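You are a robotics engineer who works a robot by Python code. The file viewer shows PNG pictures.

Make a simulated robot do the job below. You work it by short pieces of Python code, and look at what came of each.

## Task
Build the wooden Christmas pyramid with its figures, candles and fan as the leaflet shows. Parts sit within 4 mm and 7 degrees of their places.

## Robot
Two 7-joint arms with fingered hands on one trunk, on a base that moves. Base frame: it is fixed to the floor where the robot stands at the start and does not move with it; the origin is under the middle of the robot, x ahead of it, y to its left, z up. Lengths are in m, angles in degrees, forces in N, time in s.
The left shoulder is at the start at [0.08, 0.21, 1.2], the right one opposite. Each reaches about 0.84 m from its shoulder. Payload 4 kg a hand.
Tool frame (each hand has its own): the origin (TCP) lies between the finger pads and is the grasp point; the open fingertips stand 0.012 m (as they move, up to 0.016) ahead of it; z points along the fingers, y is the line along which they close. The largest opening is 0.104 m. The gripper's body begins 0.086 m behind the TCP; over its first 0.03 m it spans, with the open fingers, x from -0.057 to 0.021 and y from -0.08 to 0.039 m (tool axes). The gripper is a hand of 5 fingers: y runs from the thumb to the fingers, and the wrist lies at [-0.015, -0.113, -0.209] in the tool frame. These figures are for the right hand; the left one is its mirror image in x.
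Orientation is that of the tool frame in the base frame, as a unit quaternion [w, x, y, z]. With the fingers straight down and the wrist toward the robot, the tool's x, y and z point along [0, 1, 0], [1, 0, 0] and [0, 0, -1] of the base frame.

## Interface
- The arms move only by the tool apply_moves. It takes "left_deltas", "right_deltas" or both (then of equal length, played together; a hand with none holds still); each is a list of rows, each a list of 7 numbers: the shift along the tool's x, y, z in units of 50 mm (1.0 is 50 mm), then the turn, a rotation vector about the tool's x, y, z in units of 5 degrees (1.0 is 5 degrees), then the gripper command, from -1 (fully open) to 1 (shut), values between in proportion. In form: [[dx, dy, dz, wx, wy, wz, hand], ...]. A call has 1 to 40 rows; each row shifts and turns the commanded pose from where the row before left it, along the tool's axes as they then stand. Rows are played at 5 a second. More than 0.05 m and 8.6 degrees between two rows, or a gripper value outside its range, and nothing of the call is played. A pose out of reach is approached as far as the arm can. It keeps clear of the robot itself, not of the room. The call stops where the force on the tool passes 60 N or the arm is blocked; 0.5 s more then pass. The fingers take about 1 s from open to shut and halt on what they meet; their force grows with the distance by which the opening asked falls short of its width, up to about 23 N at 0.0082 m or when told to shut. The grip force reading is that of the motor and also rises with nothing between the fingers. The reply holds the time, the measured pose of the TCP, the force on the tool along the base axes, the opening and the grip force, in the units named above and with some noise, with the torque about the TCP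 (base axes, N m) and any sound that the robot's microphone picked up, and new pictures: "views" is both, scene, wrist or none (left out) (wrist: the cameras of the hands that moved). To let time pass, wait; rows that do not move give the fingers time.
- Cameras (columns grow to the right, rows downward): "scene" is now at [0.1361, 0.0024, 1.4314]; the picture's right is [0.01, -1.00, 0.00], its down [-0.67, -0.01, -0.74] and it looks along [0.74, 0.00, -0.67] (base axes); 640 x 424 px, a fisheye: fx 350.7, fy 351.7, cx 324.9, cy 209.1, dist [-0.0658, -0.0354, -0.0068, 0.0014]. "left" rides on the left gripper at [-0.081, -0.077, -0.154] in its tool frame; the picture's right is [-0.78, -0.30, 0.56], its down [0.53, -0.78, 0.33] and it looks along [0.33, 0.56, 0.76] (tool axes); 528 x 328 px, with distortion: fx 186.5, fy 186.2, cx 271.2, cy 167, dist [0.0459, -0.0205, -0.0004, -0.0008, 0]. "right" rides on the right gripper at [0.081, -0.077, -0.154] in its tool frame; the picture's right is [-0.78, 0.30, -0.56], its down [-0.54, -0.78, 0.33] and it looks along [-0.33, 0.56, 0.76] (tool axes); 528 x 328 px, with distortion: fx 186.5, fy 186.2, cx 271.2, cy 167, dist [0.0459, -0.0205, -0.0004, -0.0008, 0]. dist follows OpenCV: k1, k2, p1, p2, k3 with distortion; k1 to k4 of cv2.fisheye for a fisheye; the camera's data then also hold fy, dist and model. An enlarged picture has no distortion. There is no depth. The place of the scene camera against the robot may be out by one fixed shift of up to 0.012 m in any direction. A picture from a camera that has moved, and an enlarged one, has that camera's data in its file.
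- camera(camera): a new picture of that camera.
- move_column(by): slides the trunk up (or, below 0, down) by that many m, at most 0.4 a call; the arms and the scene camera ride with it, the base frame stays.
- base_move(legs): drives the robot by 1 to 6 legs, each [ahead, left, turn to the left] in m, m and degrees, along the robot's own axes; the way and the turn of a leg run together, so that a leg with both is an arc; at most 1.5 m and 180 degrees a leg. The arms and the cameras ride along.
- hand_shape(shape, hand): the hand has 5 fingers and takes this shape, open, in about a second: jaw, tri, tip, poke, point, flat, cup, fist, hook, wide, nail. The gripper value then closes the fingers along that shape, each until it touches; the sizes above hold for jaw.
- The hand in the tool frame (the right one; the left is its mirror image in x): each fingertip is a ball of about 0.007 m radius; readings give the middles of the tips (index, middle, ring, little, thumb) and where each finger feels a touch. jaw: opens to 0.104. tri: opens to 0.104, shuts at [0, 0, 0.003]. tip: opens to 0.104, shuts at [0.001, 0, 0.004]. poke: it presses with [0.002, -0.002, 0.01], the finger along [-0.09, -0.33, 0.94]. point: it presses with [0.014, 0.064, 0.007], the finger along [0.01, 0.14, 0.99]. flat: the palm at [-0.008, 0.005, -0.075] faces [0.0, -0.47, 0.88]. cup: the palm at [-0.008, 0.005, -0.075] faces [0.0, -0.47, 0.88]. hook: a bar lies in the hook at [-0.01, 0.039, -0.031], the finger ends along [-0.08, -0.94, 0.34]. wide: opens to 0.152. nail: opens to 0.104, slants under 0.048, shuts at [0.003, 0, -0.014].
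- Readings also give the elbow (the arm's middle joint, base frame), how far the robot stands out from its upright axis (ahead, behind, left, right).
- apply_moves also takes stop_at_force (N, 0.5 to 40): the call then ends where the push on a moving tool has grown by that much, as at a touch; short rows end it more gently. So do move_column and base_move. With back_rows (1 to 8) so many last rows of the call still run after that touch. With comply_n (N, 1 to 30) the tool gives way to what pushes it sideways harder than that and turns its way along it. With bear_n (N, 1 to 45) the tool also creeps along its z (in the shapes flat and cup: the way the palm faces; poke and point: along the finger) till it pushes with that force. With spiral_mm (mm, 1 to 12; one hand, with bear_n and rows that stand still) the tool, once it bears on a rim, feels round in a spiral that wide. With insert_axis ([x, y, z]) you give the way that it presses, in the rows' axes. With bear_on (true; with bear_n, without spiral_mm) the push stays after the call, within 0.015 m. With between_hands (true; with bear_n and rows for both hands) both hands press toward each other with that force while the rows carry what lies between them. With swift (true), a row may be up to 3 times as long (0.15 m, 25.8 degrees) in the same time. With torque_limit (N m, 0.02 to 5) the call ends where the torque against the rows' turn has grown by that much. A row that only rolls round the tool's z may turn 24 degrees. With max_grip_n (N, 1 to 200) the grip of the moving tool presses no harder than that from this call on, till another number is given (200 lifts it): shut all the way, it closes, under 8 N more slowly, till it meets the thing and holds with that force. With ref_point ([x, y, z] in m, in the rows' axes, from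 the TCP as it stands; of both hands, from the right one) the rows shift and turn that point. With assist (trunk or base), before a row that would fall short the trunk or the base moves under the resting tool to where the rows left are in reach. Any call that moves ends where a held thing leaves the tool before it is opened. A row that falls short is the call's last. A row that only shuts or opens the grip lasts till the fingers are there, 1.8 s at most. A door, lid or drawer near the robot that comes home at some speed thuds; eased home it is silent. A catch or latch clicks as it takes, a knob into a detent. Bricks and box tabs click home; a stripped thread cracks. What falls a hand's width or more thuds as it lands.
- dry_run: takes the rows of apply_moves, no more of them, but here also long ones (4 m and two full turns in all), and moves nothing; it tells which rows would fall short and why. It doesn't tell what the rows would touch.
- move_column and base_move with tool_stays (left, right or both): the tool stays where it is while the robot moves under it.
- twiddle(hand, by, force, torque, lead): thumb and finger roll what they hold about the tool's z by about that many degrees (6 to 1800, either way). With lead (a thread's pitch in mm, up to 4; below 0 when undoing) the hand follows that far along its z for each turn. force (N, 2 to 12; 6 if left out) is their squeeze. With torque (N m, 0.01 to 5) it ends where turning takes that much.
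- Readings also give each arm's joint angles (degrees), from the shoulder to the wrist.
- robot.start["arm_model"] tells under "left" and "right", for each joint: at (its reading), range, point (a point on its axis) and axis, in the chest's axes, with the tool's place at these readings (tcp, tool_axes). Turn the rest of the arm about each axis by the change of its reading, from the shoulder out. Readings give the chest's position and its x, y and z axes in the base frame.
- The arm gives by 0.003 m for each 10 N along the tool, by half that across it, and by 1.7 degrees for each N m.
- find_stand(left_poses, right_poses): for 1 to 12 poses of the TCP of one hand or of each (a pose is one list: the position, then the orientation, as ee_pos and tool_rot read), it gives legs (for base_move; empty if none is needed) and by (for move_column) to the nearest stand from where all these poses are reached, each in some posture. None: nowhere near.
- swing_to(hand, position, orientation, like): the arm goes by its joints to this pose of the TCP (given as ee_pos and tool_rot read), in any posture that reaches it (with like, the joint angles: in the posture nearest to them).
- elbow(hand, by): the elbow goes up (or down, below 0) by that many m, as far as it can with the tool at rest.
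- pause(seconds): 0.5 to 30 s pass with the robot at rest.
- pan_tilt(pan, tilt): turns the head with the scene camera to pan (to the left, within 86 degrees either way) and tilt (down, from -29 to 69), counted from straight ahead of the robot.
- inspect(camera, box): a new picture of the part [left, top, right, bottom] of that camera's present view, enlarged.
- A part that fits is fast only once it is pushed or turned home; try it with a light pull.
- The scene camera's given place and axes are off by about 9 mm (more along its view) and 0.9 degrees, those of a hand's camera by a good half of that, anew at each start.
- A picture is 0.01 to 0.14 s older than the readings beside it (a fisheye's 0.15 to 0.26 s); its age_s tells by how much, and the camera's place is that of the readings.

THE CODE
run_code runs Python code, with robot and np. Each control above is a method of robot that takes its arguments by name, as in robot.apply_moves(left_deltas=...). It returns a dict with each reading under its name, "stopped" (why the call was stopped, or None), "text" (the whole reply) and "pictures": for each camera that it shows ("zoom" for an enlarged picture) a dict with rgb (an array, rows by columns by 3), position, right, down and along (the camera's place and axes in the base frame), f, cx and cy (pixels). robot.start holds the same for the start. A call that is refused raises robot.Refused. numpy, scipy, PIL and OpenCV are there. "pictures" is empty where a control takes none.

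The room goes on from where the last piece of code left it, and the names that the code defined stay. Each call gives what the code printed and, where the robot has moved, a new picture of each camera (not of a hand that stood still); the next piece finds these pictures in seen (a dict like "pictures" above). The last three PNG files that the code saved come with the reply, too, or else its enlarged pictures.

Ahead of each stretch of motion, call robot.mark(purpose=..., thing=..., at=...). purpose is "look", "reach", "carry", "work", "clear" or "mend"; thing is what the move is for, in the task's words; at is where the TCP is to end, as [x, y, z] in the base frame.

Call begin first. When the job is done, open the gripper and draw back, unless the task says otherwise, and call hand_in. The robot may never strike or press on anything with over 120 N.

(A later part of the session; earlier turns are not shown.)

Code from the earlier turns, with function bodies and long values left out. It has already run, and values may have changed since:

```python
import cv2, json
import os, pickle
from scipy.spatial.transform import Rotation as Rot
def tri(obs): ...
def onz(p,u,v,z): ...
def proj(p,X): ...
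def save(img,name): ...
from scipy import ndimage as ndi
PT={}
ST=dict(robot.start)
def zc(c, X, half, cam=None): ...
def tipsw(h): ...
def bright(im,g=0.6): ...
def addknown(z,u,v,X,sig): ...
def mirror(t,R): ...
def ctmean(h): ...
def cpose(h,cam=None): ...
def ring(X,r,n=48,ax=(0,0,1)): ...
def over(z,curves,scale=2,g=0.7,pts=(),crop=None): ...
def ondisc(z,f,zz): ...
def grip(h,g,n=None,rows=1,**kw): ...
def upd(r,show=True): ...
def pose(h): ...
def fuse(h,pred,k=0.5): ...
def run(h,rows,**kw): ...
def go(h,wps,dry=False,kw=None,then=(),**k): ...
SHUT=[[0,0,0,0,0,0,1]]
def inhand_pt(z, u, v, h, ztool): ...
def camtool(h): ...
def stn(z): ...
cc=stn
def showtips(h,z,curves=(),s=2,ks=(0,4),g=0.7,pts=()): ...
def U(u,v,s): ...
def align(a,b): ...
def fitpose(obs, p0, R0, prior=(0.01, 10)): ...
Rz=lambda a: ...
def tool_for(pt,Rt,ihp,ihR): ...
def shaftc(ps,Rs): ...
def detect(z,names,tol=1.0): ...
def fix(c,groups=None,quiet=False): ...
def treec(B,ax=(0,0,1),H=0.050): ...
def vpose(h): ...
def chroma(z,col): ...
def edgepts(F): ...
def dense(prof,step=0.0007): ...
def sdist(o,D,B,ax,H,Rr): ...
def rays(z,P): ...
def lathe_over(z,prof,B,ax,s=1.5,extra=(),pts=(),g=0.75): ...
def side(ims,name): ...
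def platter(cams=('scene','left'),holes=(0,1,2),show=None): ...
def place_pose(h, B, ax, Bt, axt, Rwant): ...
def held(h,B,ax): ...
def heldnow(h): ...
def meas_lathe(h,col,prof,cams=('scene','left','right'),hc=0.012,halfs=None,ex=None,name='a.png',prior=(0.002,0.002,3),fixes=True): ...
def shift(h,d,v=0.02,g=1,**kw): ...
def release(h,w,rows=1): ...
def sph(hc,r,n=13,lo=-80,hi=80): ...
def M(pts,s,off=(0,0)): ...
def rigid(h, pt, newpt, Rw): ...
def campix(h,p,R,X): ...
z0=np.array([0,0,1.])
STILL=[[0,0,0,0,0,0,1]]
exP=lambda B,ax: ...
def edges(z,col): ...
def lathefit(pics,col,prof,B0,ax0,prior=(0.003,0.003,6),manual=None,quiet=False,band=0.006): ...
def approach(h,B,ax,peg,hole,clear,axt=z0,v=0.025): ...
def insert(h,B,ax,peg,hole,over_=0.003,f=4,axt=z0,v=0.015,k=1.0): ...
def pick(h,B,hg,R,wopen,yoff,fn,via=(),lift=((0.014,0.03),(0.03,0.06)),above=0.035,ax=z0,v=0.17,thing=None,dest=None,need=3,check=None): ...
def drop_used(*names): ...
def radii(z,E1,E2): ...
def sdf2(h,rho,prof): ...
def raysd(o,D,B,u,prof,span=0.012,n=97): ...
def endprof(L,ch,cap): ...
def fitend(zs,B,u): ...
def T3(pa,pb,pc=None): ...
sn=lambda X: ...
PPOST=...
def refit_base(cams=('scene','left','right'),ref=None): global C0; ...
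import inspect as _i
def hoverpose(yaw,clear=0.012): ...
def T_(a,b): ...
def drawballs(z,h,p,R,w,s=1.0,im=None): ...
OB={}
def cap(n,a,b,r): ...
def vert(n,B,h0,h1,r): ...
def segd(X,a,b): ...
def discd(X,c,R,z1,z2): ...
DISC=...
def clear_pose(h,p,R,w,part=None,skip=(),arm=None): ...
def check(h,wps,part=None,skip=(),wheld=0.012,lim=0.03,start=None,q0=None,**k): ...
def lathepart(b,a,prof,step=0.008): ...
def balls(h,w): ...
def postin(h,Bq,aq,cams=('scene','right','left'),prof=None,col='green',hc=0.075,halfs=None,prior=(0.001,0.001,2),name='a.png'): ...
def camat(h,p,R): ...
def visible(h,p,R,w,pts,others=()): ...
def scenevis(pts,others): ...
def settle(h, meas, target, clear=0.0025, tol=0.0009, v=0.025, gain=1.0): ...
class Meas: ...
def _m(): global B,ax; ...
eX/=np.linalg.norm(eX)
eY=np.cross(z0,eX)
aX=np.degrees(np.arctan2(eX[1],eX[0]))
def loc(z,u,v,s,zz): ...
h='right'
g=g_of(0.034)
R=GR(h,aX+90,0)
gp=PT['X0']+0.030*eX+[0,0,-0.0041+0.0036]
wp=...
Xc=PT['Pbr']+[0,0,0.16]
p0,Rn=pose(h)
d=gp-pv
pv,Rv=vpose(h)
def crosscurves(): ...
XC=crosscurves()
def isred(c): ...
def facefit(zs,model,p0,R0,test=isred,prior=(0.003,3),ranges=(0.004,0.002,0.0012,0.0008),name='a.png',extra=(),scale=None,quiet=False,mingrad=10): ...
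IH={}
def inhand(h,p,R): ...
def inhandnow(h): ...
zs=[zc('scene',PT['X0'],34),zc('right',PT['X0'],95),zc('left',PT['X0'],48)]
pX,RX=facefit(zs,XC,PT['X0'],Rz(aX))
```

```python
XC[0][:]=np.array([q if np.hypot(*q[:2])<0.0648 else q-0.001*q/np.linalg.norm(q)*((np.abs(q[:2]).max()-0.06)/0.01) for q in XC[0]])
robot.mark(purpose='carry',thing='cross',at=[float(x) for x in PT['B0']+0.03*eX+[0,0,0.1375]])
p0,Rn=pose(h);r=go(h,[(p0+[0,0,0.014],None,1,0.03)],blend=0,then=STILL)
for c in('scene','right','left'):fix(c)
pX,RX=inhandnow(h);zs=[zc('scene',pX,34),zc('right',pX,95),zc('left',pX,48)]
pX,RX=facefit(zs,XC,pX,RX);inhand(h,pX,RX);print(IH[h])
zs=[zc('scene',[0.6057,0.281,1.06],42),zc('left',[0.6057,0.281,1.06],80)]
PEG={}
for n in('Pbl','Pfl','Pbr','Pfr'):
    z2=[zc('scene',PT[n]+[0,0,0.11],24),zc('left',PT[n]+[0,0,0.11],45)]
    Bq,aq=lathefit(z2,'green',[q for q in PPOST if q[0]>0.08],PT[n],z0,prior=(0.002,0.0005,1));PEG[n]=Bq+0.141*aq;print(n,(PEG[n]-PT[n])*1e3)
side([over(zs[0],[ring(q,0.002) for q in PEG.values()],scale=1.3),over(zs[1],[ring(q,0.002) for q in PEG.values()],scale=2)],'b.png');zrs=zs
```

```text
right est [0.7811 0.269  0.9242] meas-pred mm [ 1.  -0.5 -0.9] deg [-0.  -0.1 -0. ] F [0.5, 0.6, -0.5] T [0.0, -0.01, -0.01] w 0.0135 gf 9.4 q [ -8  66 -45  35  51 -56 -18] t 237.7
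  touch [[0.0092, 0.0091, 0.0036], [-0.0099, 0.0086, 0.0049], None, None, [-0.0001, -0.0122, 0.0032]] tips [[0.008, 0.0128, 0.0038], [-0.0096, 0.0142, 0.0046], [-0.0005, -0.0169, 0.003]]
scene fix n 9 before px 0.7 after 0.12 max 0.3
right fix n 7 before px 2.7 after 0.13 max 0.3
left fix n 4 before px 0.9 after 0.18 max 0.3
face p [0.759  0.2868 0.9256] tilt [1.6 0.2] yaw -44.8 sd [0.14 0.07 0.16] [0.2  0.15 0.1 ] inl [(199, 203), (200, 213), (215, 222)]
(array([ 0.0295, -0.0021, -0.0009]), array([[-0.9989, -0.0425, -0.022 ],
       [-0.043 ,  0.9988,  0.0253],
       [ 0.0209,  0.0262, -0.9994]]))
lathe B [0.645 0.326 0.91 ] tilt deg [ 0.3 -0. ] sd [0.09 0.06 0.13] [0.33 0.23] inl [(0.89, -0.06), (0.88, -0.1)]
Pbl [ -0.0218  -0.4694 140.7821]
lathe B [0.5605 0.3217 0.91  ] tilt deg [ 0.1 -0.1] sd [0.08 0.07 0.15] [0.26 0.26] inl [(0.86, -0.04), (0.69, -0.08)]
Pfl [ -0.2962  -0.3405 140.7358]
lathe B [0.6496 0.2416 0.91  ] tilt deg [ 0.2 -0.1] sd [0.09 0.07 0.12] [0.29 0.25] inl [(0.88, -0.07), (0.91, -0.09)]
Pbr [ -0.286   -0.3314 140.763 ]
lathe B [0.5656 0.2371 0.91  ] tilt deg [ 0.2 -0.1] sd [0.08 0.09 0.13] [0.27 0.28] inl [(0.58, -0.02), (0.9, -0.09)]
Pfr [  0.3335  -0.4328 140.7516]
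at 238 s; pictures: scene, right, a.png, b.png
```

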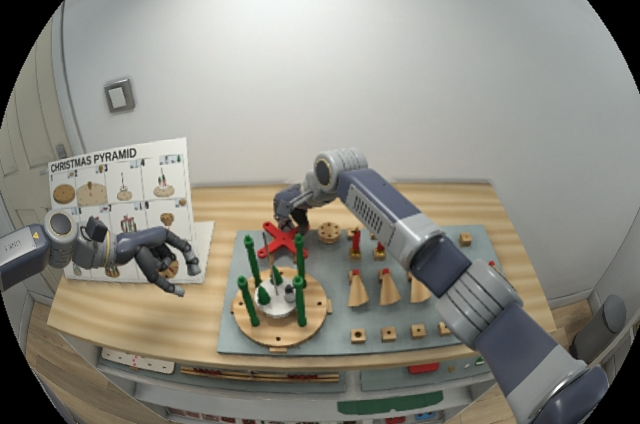

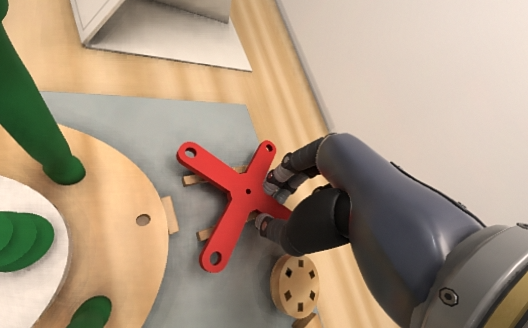

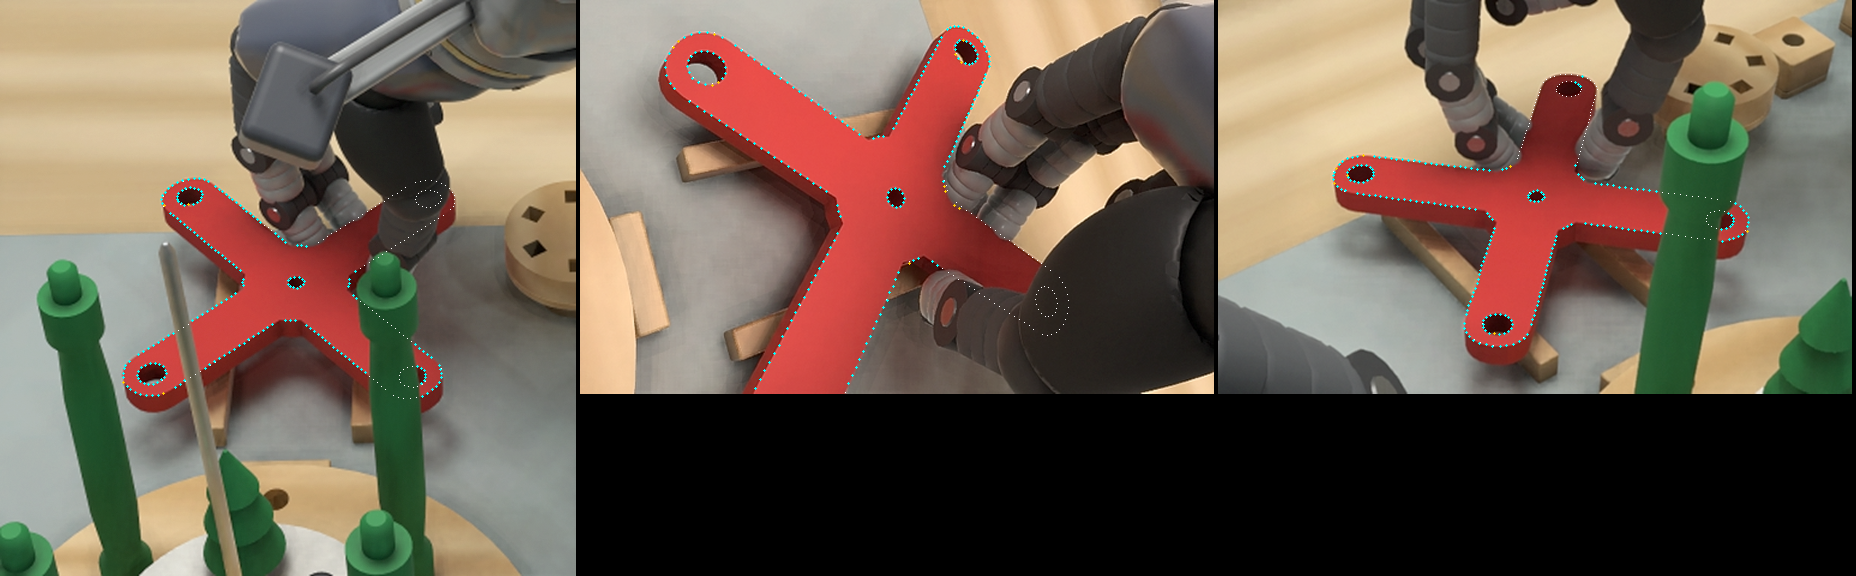

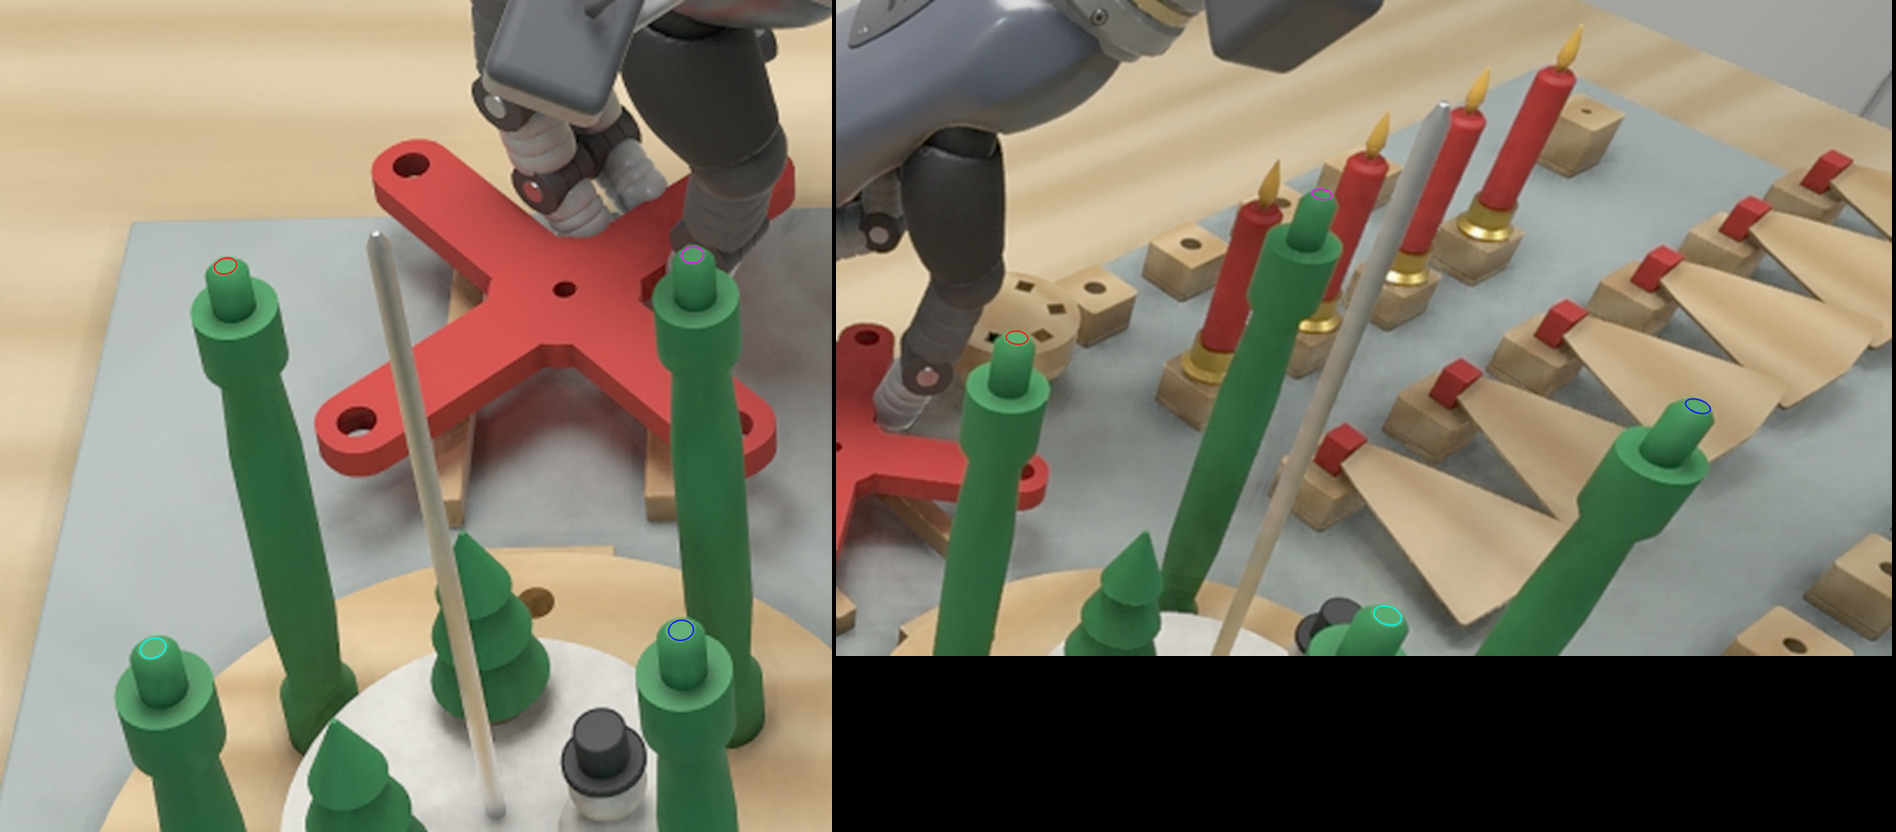

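```python
def tri3(obs):
    X=tri([(cc(z),*U(u,v,s)) for z,u,v,s in obs]);return X[0] if isinstance(X,tuple) else X
RT=tri3([(zrs[0],377,235,1.3),(zrs[1],1444-836,104,2)]);print('rod tip',RT,'foot',onz(cc(zrs[0]),*U(495,812,1.3),0.9403))
PC=np.mean(list(PEG.values()),0);aP=np.degrees(np.mean([np.arctan2(*(PEG['Pbr']-PEG['Pfl'])[1::-1]),np.arctan2(*(PEG['Pbl']-PEG['Pfr'])[1::-1])-np.pi/2]));print(PC,aP)
RXt=Rz(aP);hp,Rh=tool_for(RT+[0,0,0.028],RXt,*IH[h]);p0,Rn=pose(h)
cpart=(np.array([IH[h][0]+IH[h][1]@np.array([s*np.cos(a),s*np.sin(a),-0.004]) for a in np.radians([0,90,180,270]) for s in(0.015,0.03,0.045,0.06)]+[IH[h][0]+IH[h][1]@[0,0,-0.01]]),np.r_[[0.0105]*16,0.007])
DISC.pop('cross');vert('rod',[RT[0],RT[1],0.94],0,0.158,0.003)
wp=[(p0+[0,0,0.04],None,1,0.12),(p0+[-0.015,0,0.15],None,1),([0.70,0.262,1.15],Rh,1),(hp+[0.005,0,0.015],Rh,1,0.12),(hp,Rh,1,0.05)]
check(h,wp,part=cpart,wheld=0.02,v=0.16,lim=0.04);r=go(h,wp,dry=True,v=0.16);assert 'every row' in r['text']
r=go(h,wp,v=0.16,then=STILL)
def mcross(name='a.png',ex=()):
    global pX,RX
    for c in('scene','right','left'):fix(c,quiet=True)
    pX,RX=inhandnow(h);zs=[zc('scene',pX,52),zc('right',pX,95),zc('left',pX,95)]
    pX,RX=facefit(zs,XC,pX,RX,extra=ex,name=name);inhand(h,pX,RX);print(IH[h][0]*1e3)
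mcross()
side([zc(c,RT+[0,0,0.01],s)['rgb'] for c,s in(('scene',16),('right',40),('left',35))],'b.png')
```

```text
rod tip [0.606  0.2862 1.1003] foot [0.6054 0.2825 0.9403]
[0.6056 0.2814 1.051 ] -41.806940706490224
  clear mm (row,ball): {'rod': (10, 14, 60), 'hub': (19, 1, 47), 'mat': (19, 1, 60), 'base': (21, 1, 59), 'Pbr': (23, 1, 42), 'Pbl': (36, 6, 55)} q end [  0.  72. -46.  83.  51. -91.  10.]
14 rows: every row is in reach
right est [0.63   0.2684 1.1292] meas-pred mm [-0.2 -1.   1.6] deg [-0.2  0.2 -0.3] F [0.4, -0.3, 0.2] T [-0.02, -0.01, -0.02] w 0.0151 gf 8.6 q [  2  73 -47  84  52 -91  12] t 240.9
  touch [[0.0091, 0.0082, 0.0031], [-0.0093, 0.0078, 0.0034], None, None, [-0.0016, -0.0114, 0.0028]] tips [[0.0094, 0.0135, 0.0033], [-0.0089, 0.013, 0.0034], [-0.0013, -0.0175, 0.0029]]
face p [0.6065 0.2841 1.1305] tilt [-0.3 -0.1] yaw -40.5 sd [0.1  0.09 0.07] [0.09 0.1  0.11] inl [(19, 162), (200, 202), (232, 234)]
[29.143  -2.6826 -1.034 ]
at 241 s; pictures: scene, right, a.png, b.png
```

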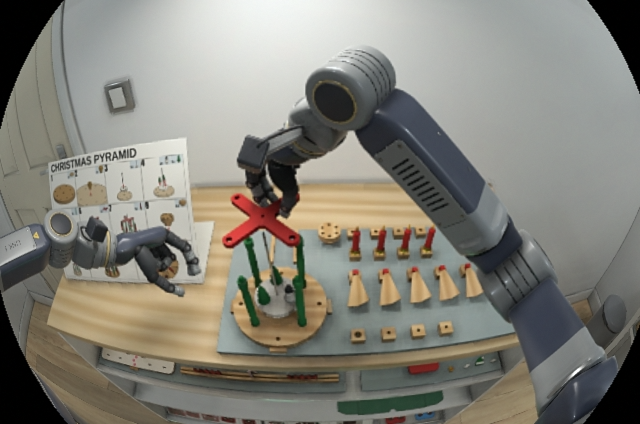

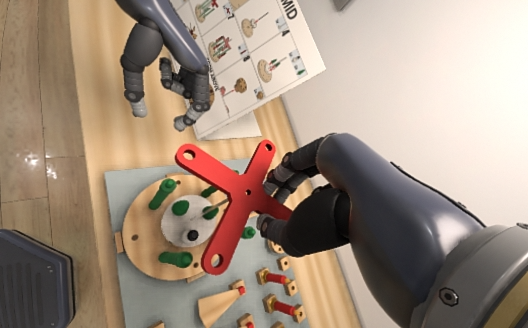

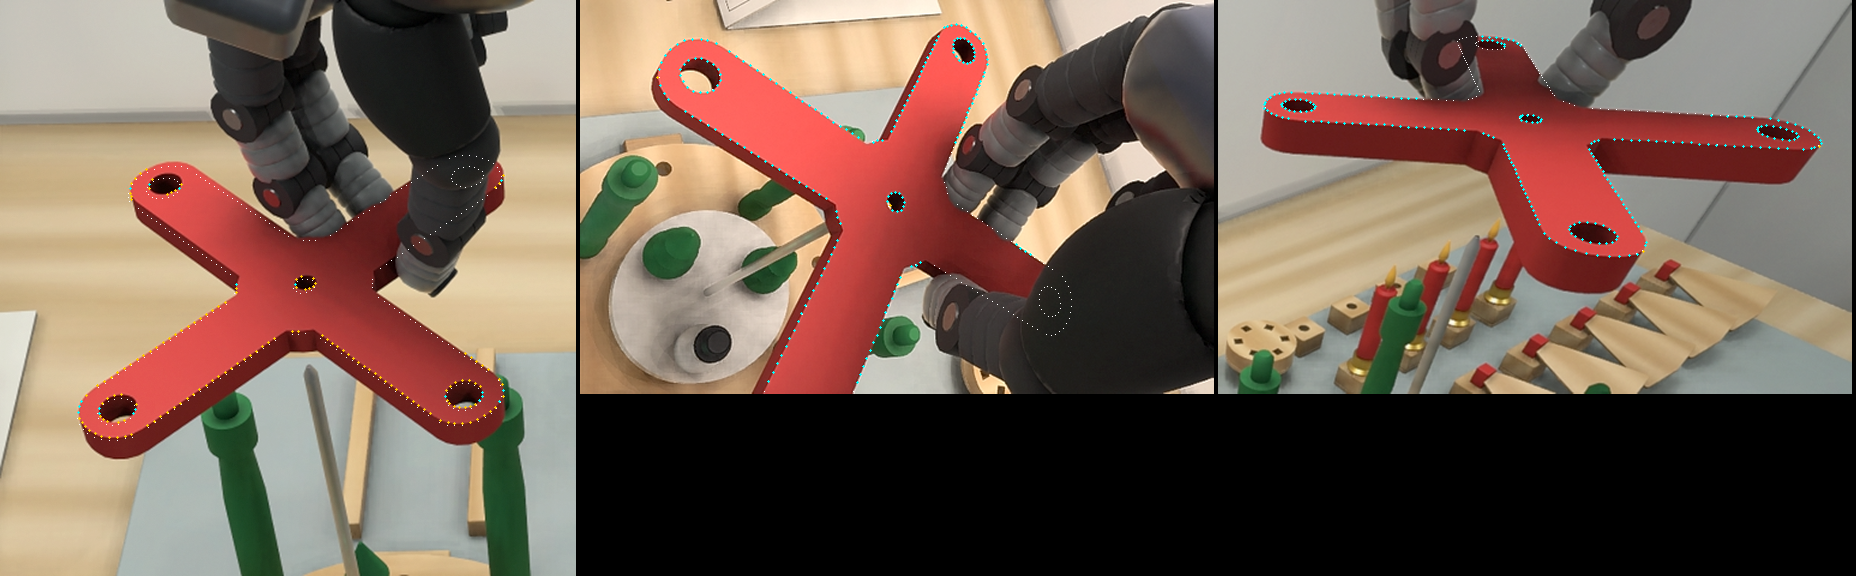

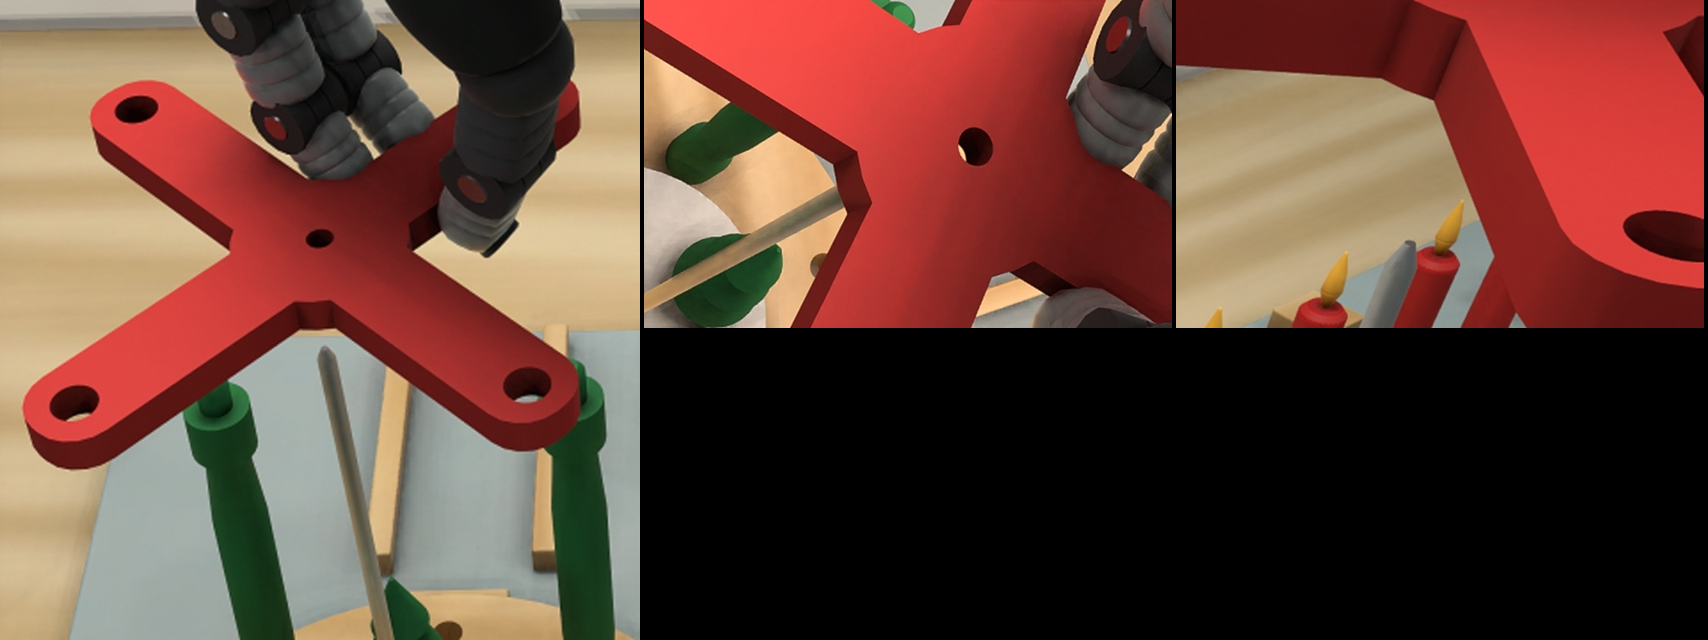

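```python
zs=[zc('scene',pX,52),zc('left',pX,95),zc('right',pX,95)]
for cs in([0,1],[0,2],[1,2]):facefit([zs[i] for i in cs],XC,pX,RX,name=None)
za,zb=zc('scene',RT,10),zc('left',RT,20)
side([over(za,[ring(RT,0.001)],scale=1.3),over(zb,[ring(RT,0.001)],scale=2.2)],'a.png')
```

```text
face p [0.6072 0.2835 1.1303] tilt [ 0.2 -0.3] yaw -41.0 sd [0.14 0.15 0.09] [0.12 0.14 0.16] inl [(131, 215), (172, 232)]
face p [0.6056 0.2834 1.1325] tilt [-0.6  0.3] yaw -40.9 sd [0.29 0.13 0.33] [0.32 0.23 0.15] inl [(206, 224), (94, 195)]
face p [0.6064 0.2841 1.1304] tilt [-0.3 -0.1] yaw -40.5 sd [0.1  0.1  0.07] [0.09 0.1  0.11] inl [(246, 248), (198, 199)]
at 241 s; pictures: none, as the robot has not moved
```

```python
side([over(za,[ring(RT,0.001)],scale=1.3),over(zb,[ring(RT,0.001)],scale=2.2)],'c.png');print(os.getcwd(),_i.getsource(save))
```

```text
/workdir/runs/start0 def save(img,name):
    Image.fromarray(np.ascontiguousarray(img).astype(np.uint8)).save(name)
at 241 s; pictures: none, as the robot has not moved
```

View /workdir/runs/start0/c.png

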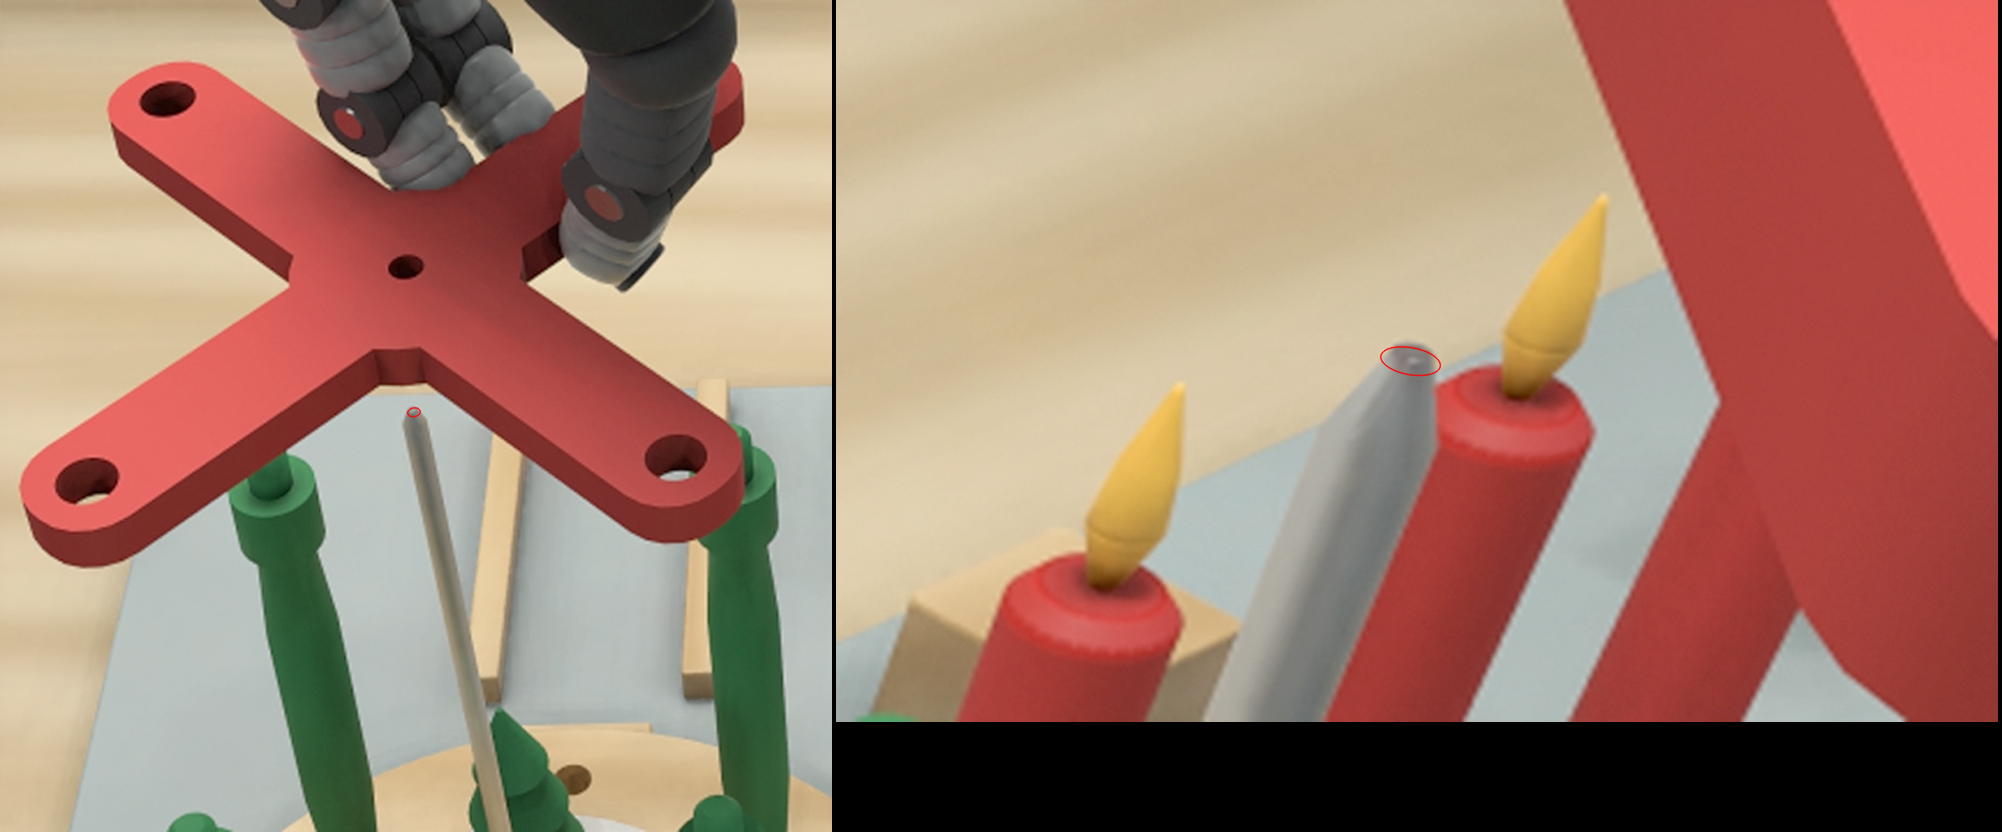

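```python
pX=np.array([0.6068,0.2838,1.1304]);Rw=Rz(aP+40.7)
w=rigid(h,pX,RT+[0,0,0.012],Rw);r=go(h,[(w[0],w[1],1,0.03)],blend=0,then=STILL,kw=dict(stop_at_force=3))
mcross();e=pX-RT;print('hole-tip',e*1e3)
if np.linalg.norm(e[:2])<0.0018 and not r['stopped']:
    p0,Rn=pose(h);c=np.r_[-e[:2]*0.8,0];end=p0+np.r_[(PC-pX)[:2],1.0635-pX[2]]
    r=go(h,[(p0+c+[0,0,-0.002],None,1,0.015),(p0+c+[0,0,-0.014],None,1,0.02),(end+[0,0,0.012],None,1,0.025),(end,None,1,0.025)],blend=0.003,then=STILL,kw=dict(stop_at_force=2.5))
    mcross(ex=[ring(q,0.002) for q in PEG.values()],name='b.png');print('centre-pegs',(pX-PC)*1e3)
```

```text
right est [0.6288 0.2708 1.1112] meas-pred mm [-0.3  1.   0.3] deg [0.  0.2 0.2] F [0.1, -0.2, 0.1] T [0.04, -0.04, 0.01] w 0.0151 gf 8.8 q [  2  70 -48  85  50 -90  12] t 242.3
  touch [[0.0085, 0.0087, 0.0029], [-0.0089, 0.0081, 0.005], None, None, [-0.0016, -0.012, 0.0031]] tips [[0.0094, 0.0135, 0.0033], [-0.0089, 0.013, 0.0034], [-0.0013, -0.0175, 0.0029]]
face p [0.6057 0.2875 1.1127] tilt [-0.1 -0.3] yaw -41.2 sd [0.1  0.09 0.07] [0.1 0.1 0.1] inl [(137, 220), (168, 197), (245, 246)]
[29.0538 -2.7759 -1.4439]
hole-tip [-0.294   1.3005 12.4759]
right est [0.6286 0.2649 1.0613] meas-pred mm [-0.2  0.5 -1.5] deg [-0.   0.1  0.2] F [-0.3, 0.5, 0.4] T [-0.01, -0.01, -0.02] w 0.0151 gf 9.3 q [  5  63 -52  87  46 -85  11] t 245.1
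  touch [[0.0096, 0.008, 0.0031], [-0.008, 0.0076, 0.0042], None, None, [0.0003, -0.0135, 0.003]] tips [[0.0094, 0.0135, 0.0033], [-0.0089, 0.013, 0.0034], [-0.0008, -0.0168, 0.0024]]
face p [0.6056 0.2828 1.0618] tilt [-0.4 -0.2] yaw -42.3 sd [0.11 0.09 0.1 ] [0.13 0.13 0.11] inl [(137, 202), (63, 193), (226, 237)]
[29.362  -2.1672 -1.857 ]
centre-pegs [ 0.0107  1.3484 10.7764]
at 245 s; pictures: scene, right, a.png, b.png
```

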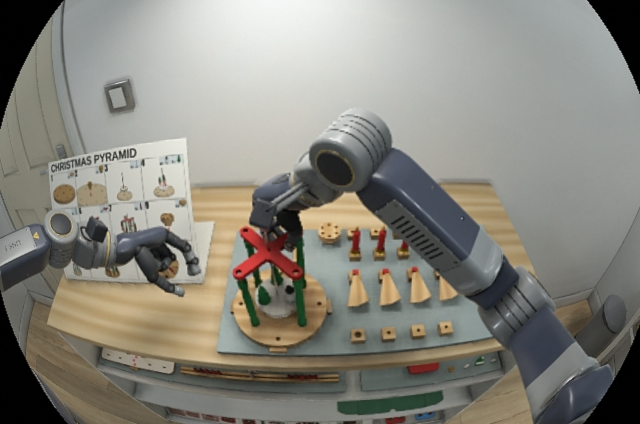

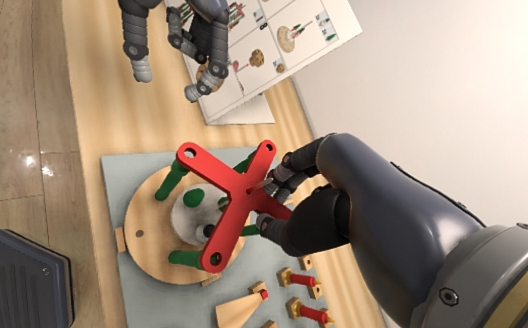

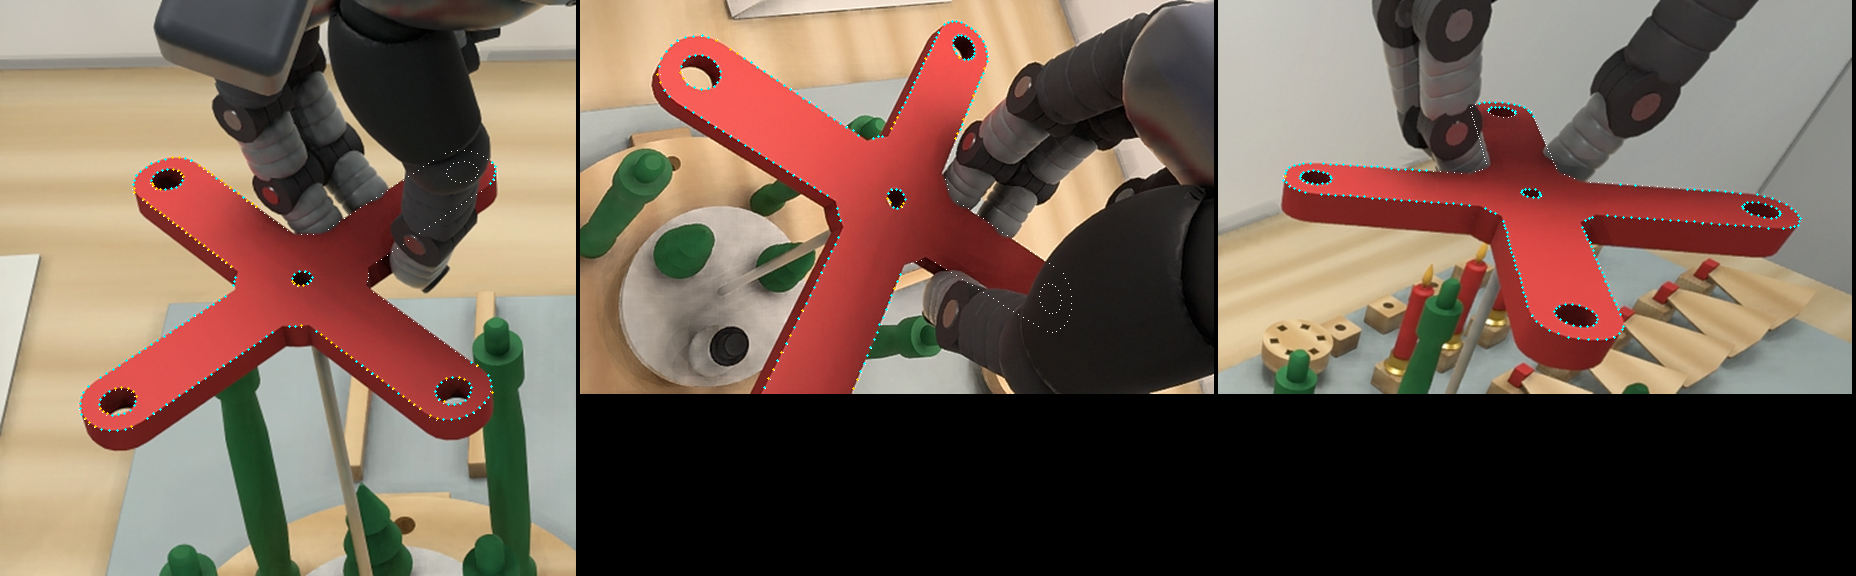

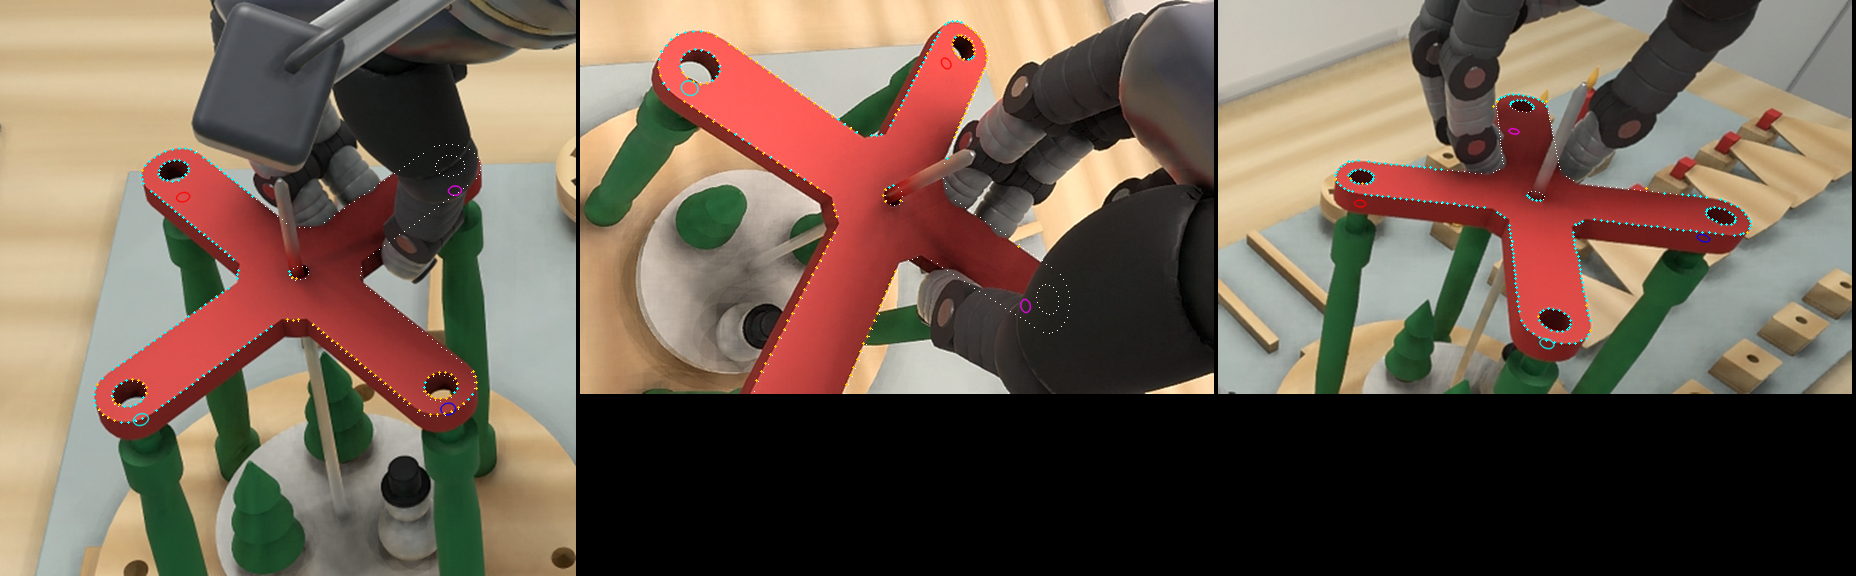

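```python
w=rigid(h,pX,np.r_[PC[:2]+[0,0.0002],pX[2]-0.0015],Rz(0.3))
r=go(h,[(w[0],w[1],1,0.01),(w[0]+[0,0,-0.0155],w[1],1,0.015)],blend=0,kw=dict(stop_at_force=4))
mcross(ex=[ring(q,0.002) for q in PEG.values()]);print('centre-pegs',(pX-PC)*1e3,'seated top would be',PC[2]-0.011+0.008)
```

```text
right est [0.6286 0.2642 1.0449] meas-pred mm [-0.1  0.9  1.5] deg [ 0.  -0.1 -0.2] F [-1.0, 0.3, 3.0] T [-0.02, -0.02, -0.01] w 0.0151 gf 12.9 q [  6  61 -53  88  45 -83  11] t 247.2
  touch [[0.0084, 0.0087, 0.003], [-0.0087, 0.008, 0.0032], None, None, [-0.0001, -0.0122, 0.0027]] tips [[0.0094, 0.0135, 0.0033], [-0.0089, 0.013, 0.0034], [-0.0008, -0.0168, 0.0024]]
face p [0.6062 0.2813 1.0478] tilt [-0.1 -0. ] yaw -42.4 sd [0.11 0.08 0.12] [0.17 0.15 0.11] inl [(192, 198), (96, 187), (181, 201)]
[29.1187 -2.1791 -2.2195]
centre-pegs [ 0.5701 -0.1226 -3.1846] seated top would be 1.048007812478114
at 247 s; pictures: scene, right, a.png
```

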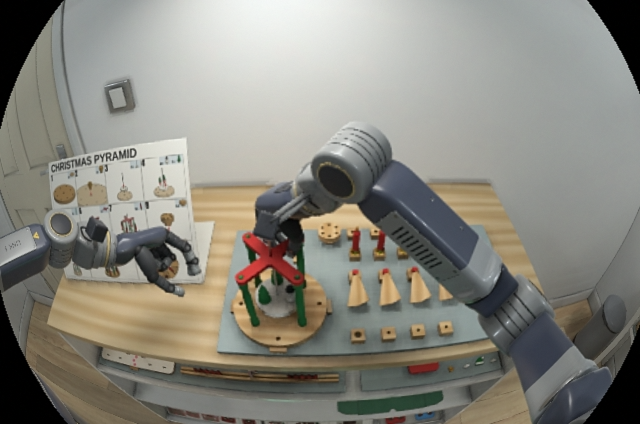

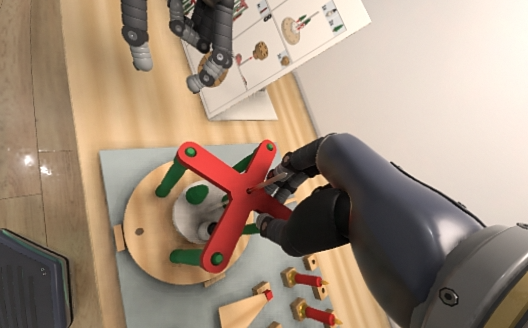

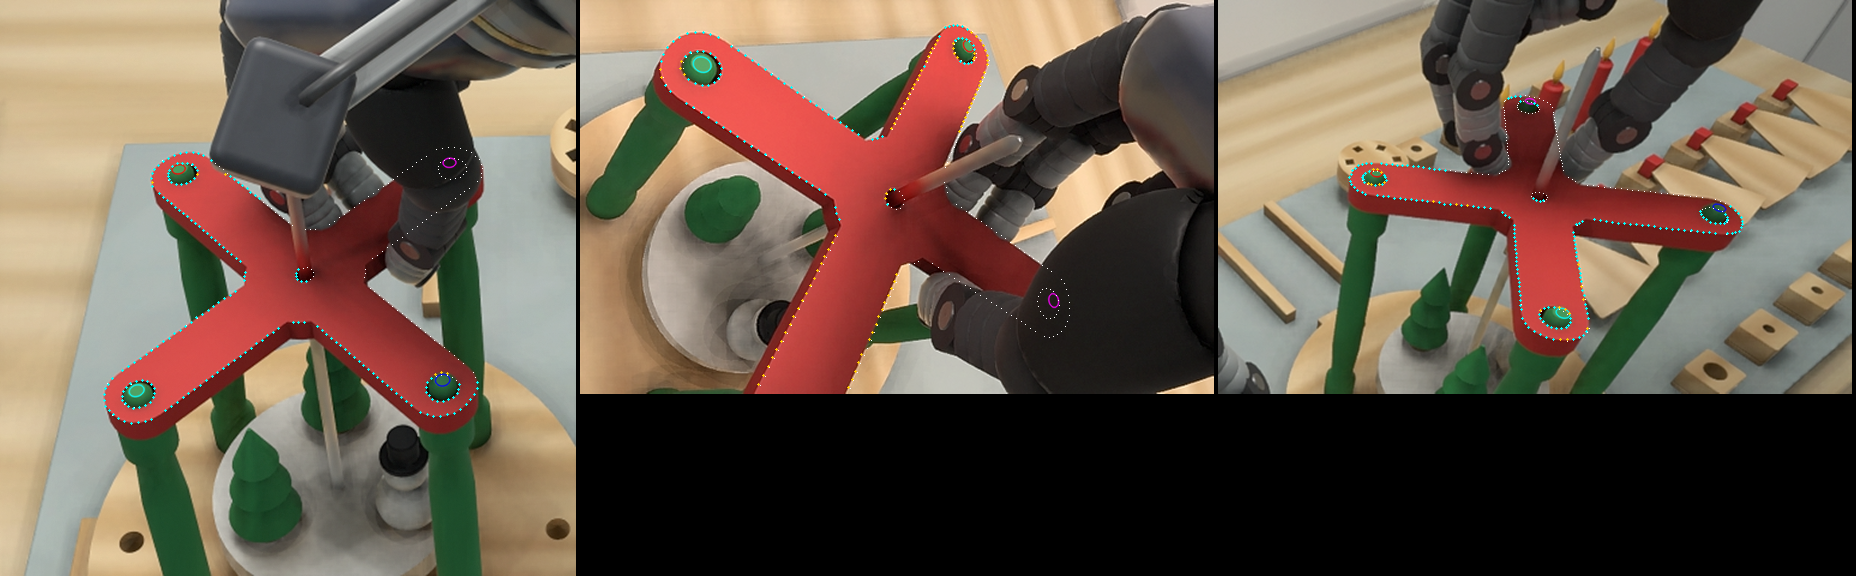

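```python
for c in('scene','right','left'):fix(c,quiet=True)
CB={n:np.array([OB[n][0][0],OB[n][0][1],0.910]) for n in('c1','c2','c3','c4')}
PCAN=[(-0.011,0.0028),(-0.0098,0.004),(0,0.004),(0,0.010),(0.002,0.010),(0.004,0.0075),(0.012,0.0075),(0.012,0.006),(0.061,0.006),(0.062,0.005)]
z1=zc('scene',CB['c2']+[0,0.02,0.04],22);z2=zc('right',CB['c2']+[0,0.02,0.03],50);z3=zc('left',CB['c3']+[0,0,0.04],35)
def multi(z,s):
    im=None
    for n in CB:
        a=lathe_over(z,PCAN,CB[n],z0,s);im=a if im is None else np.where((a==[255,0,255]).all(2)[...,None],a,im)
    return im
save(multi(z1,2),'a.png'); side([multi(z2,1.7),multi(z3,1.7)],'b.png')
```

```text
at 247 s; pictures: a.png, b.png
```

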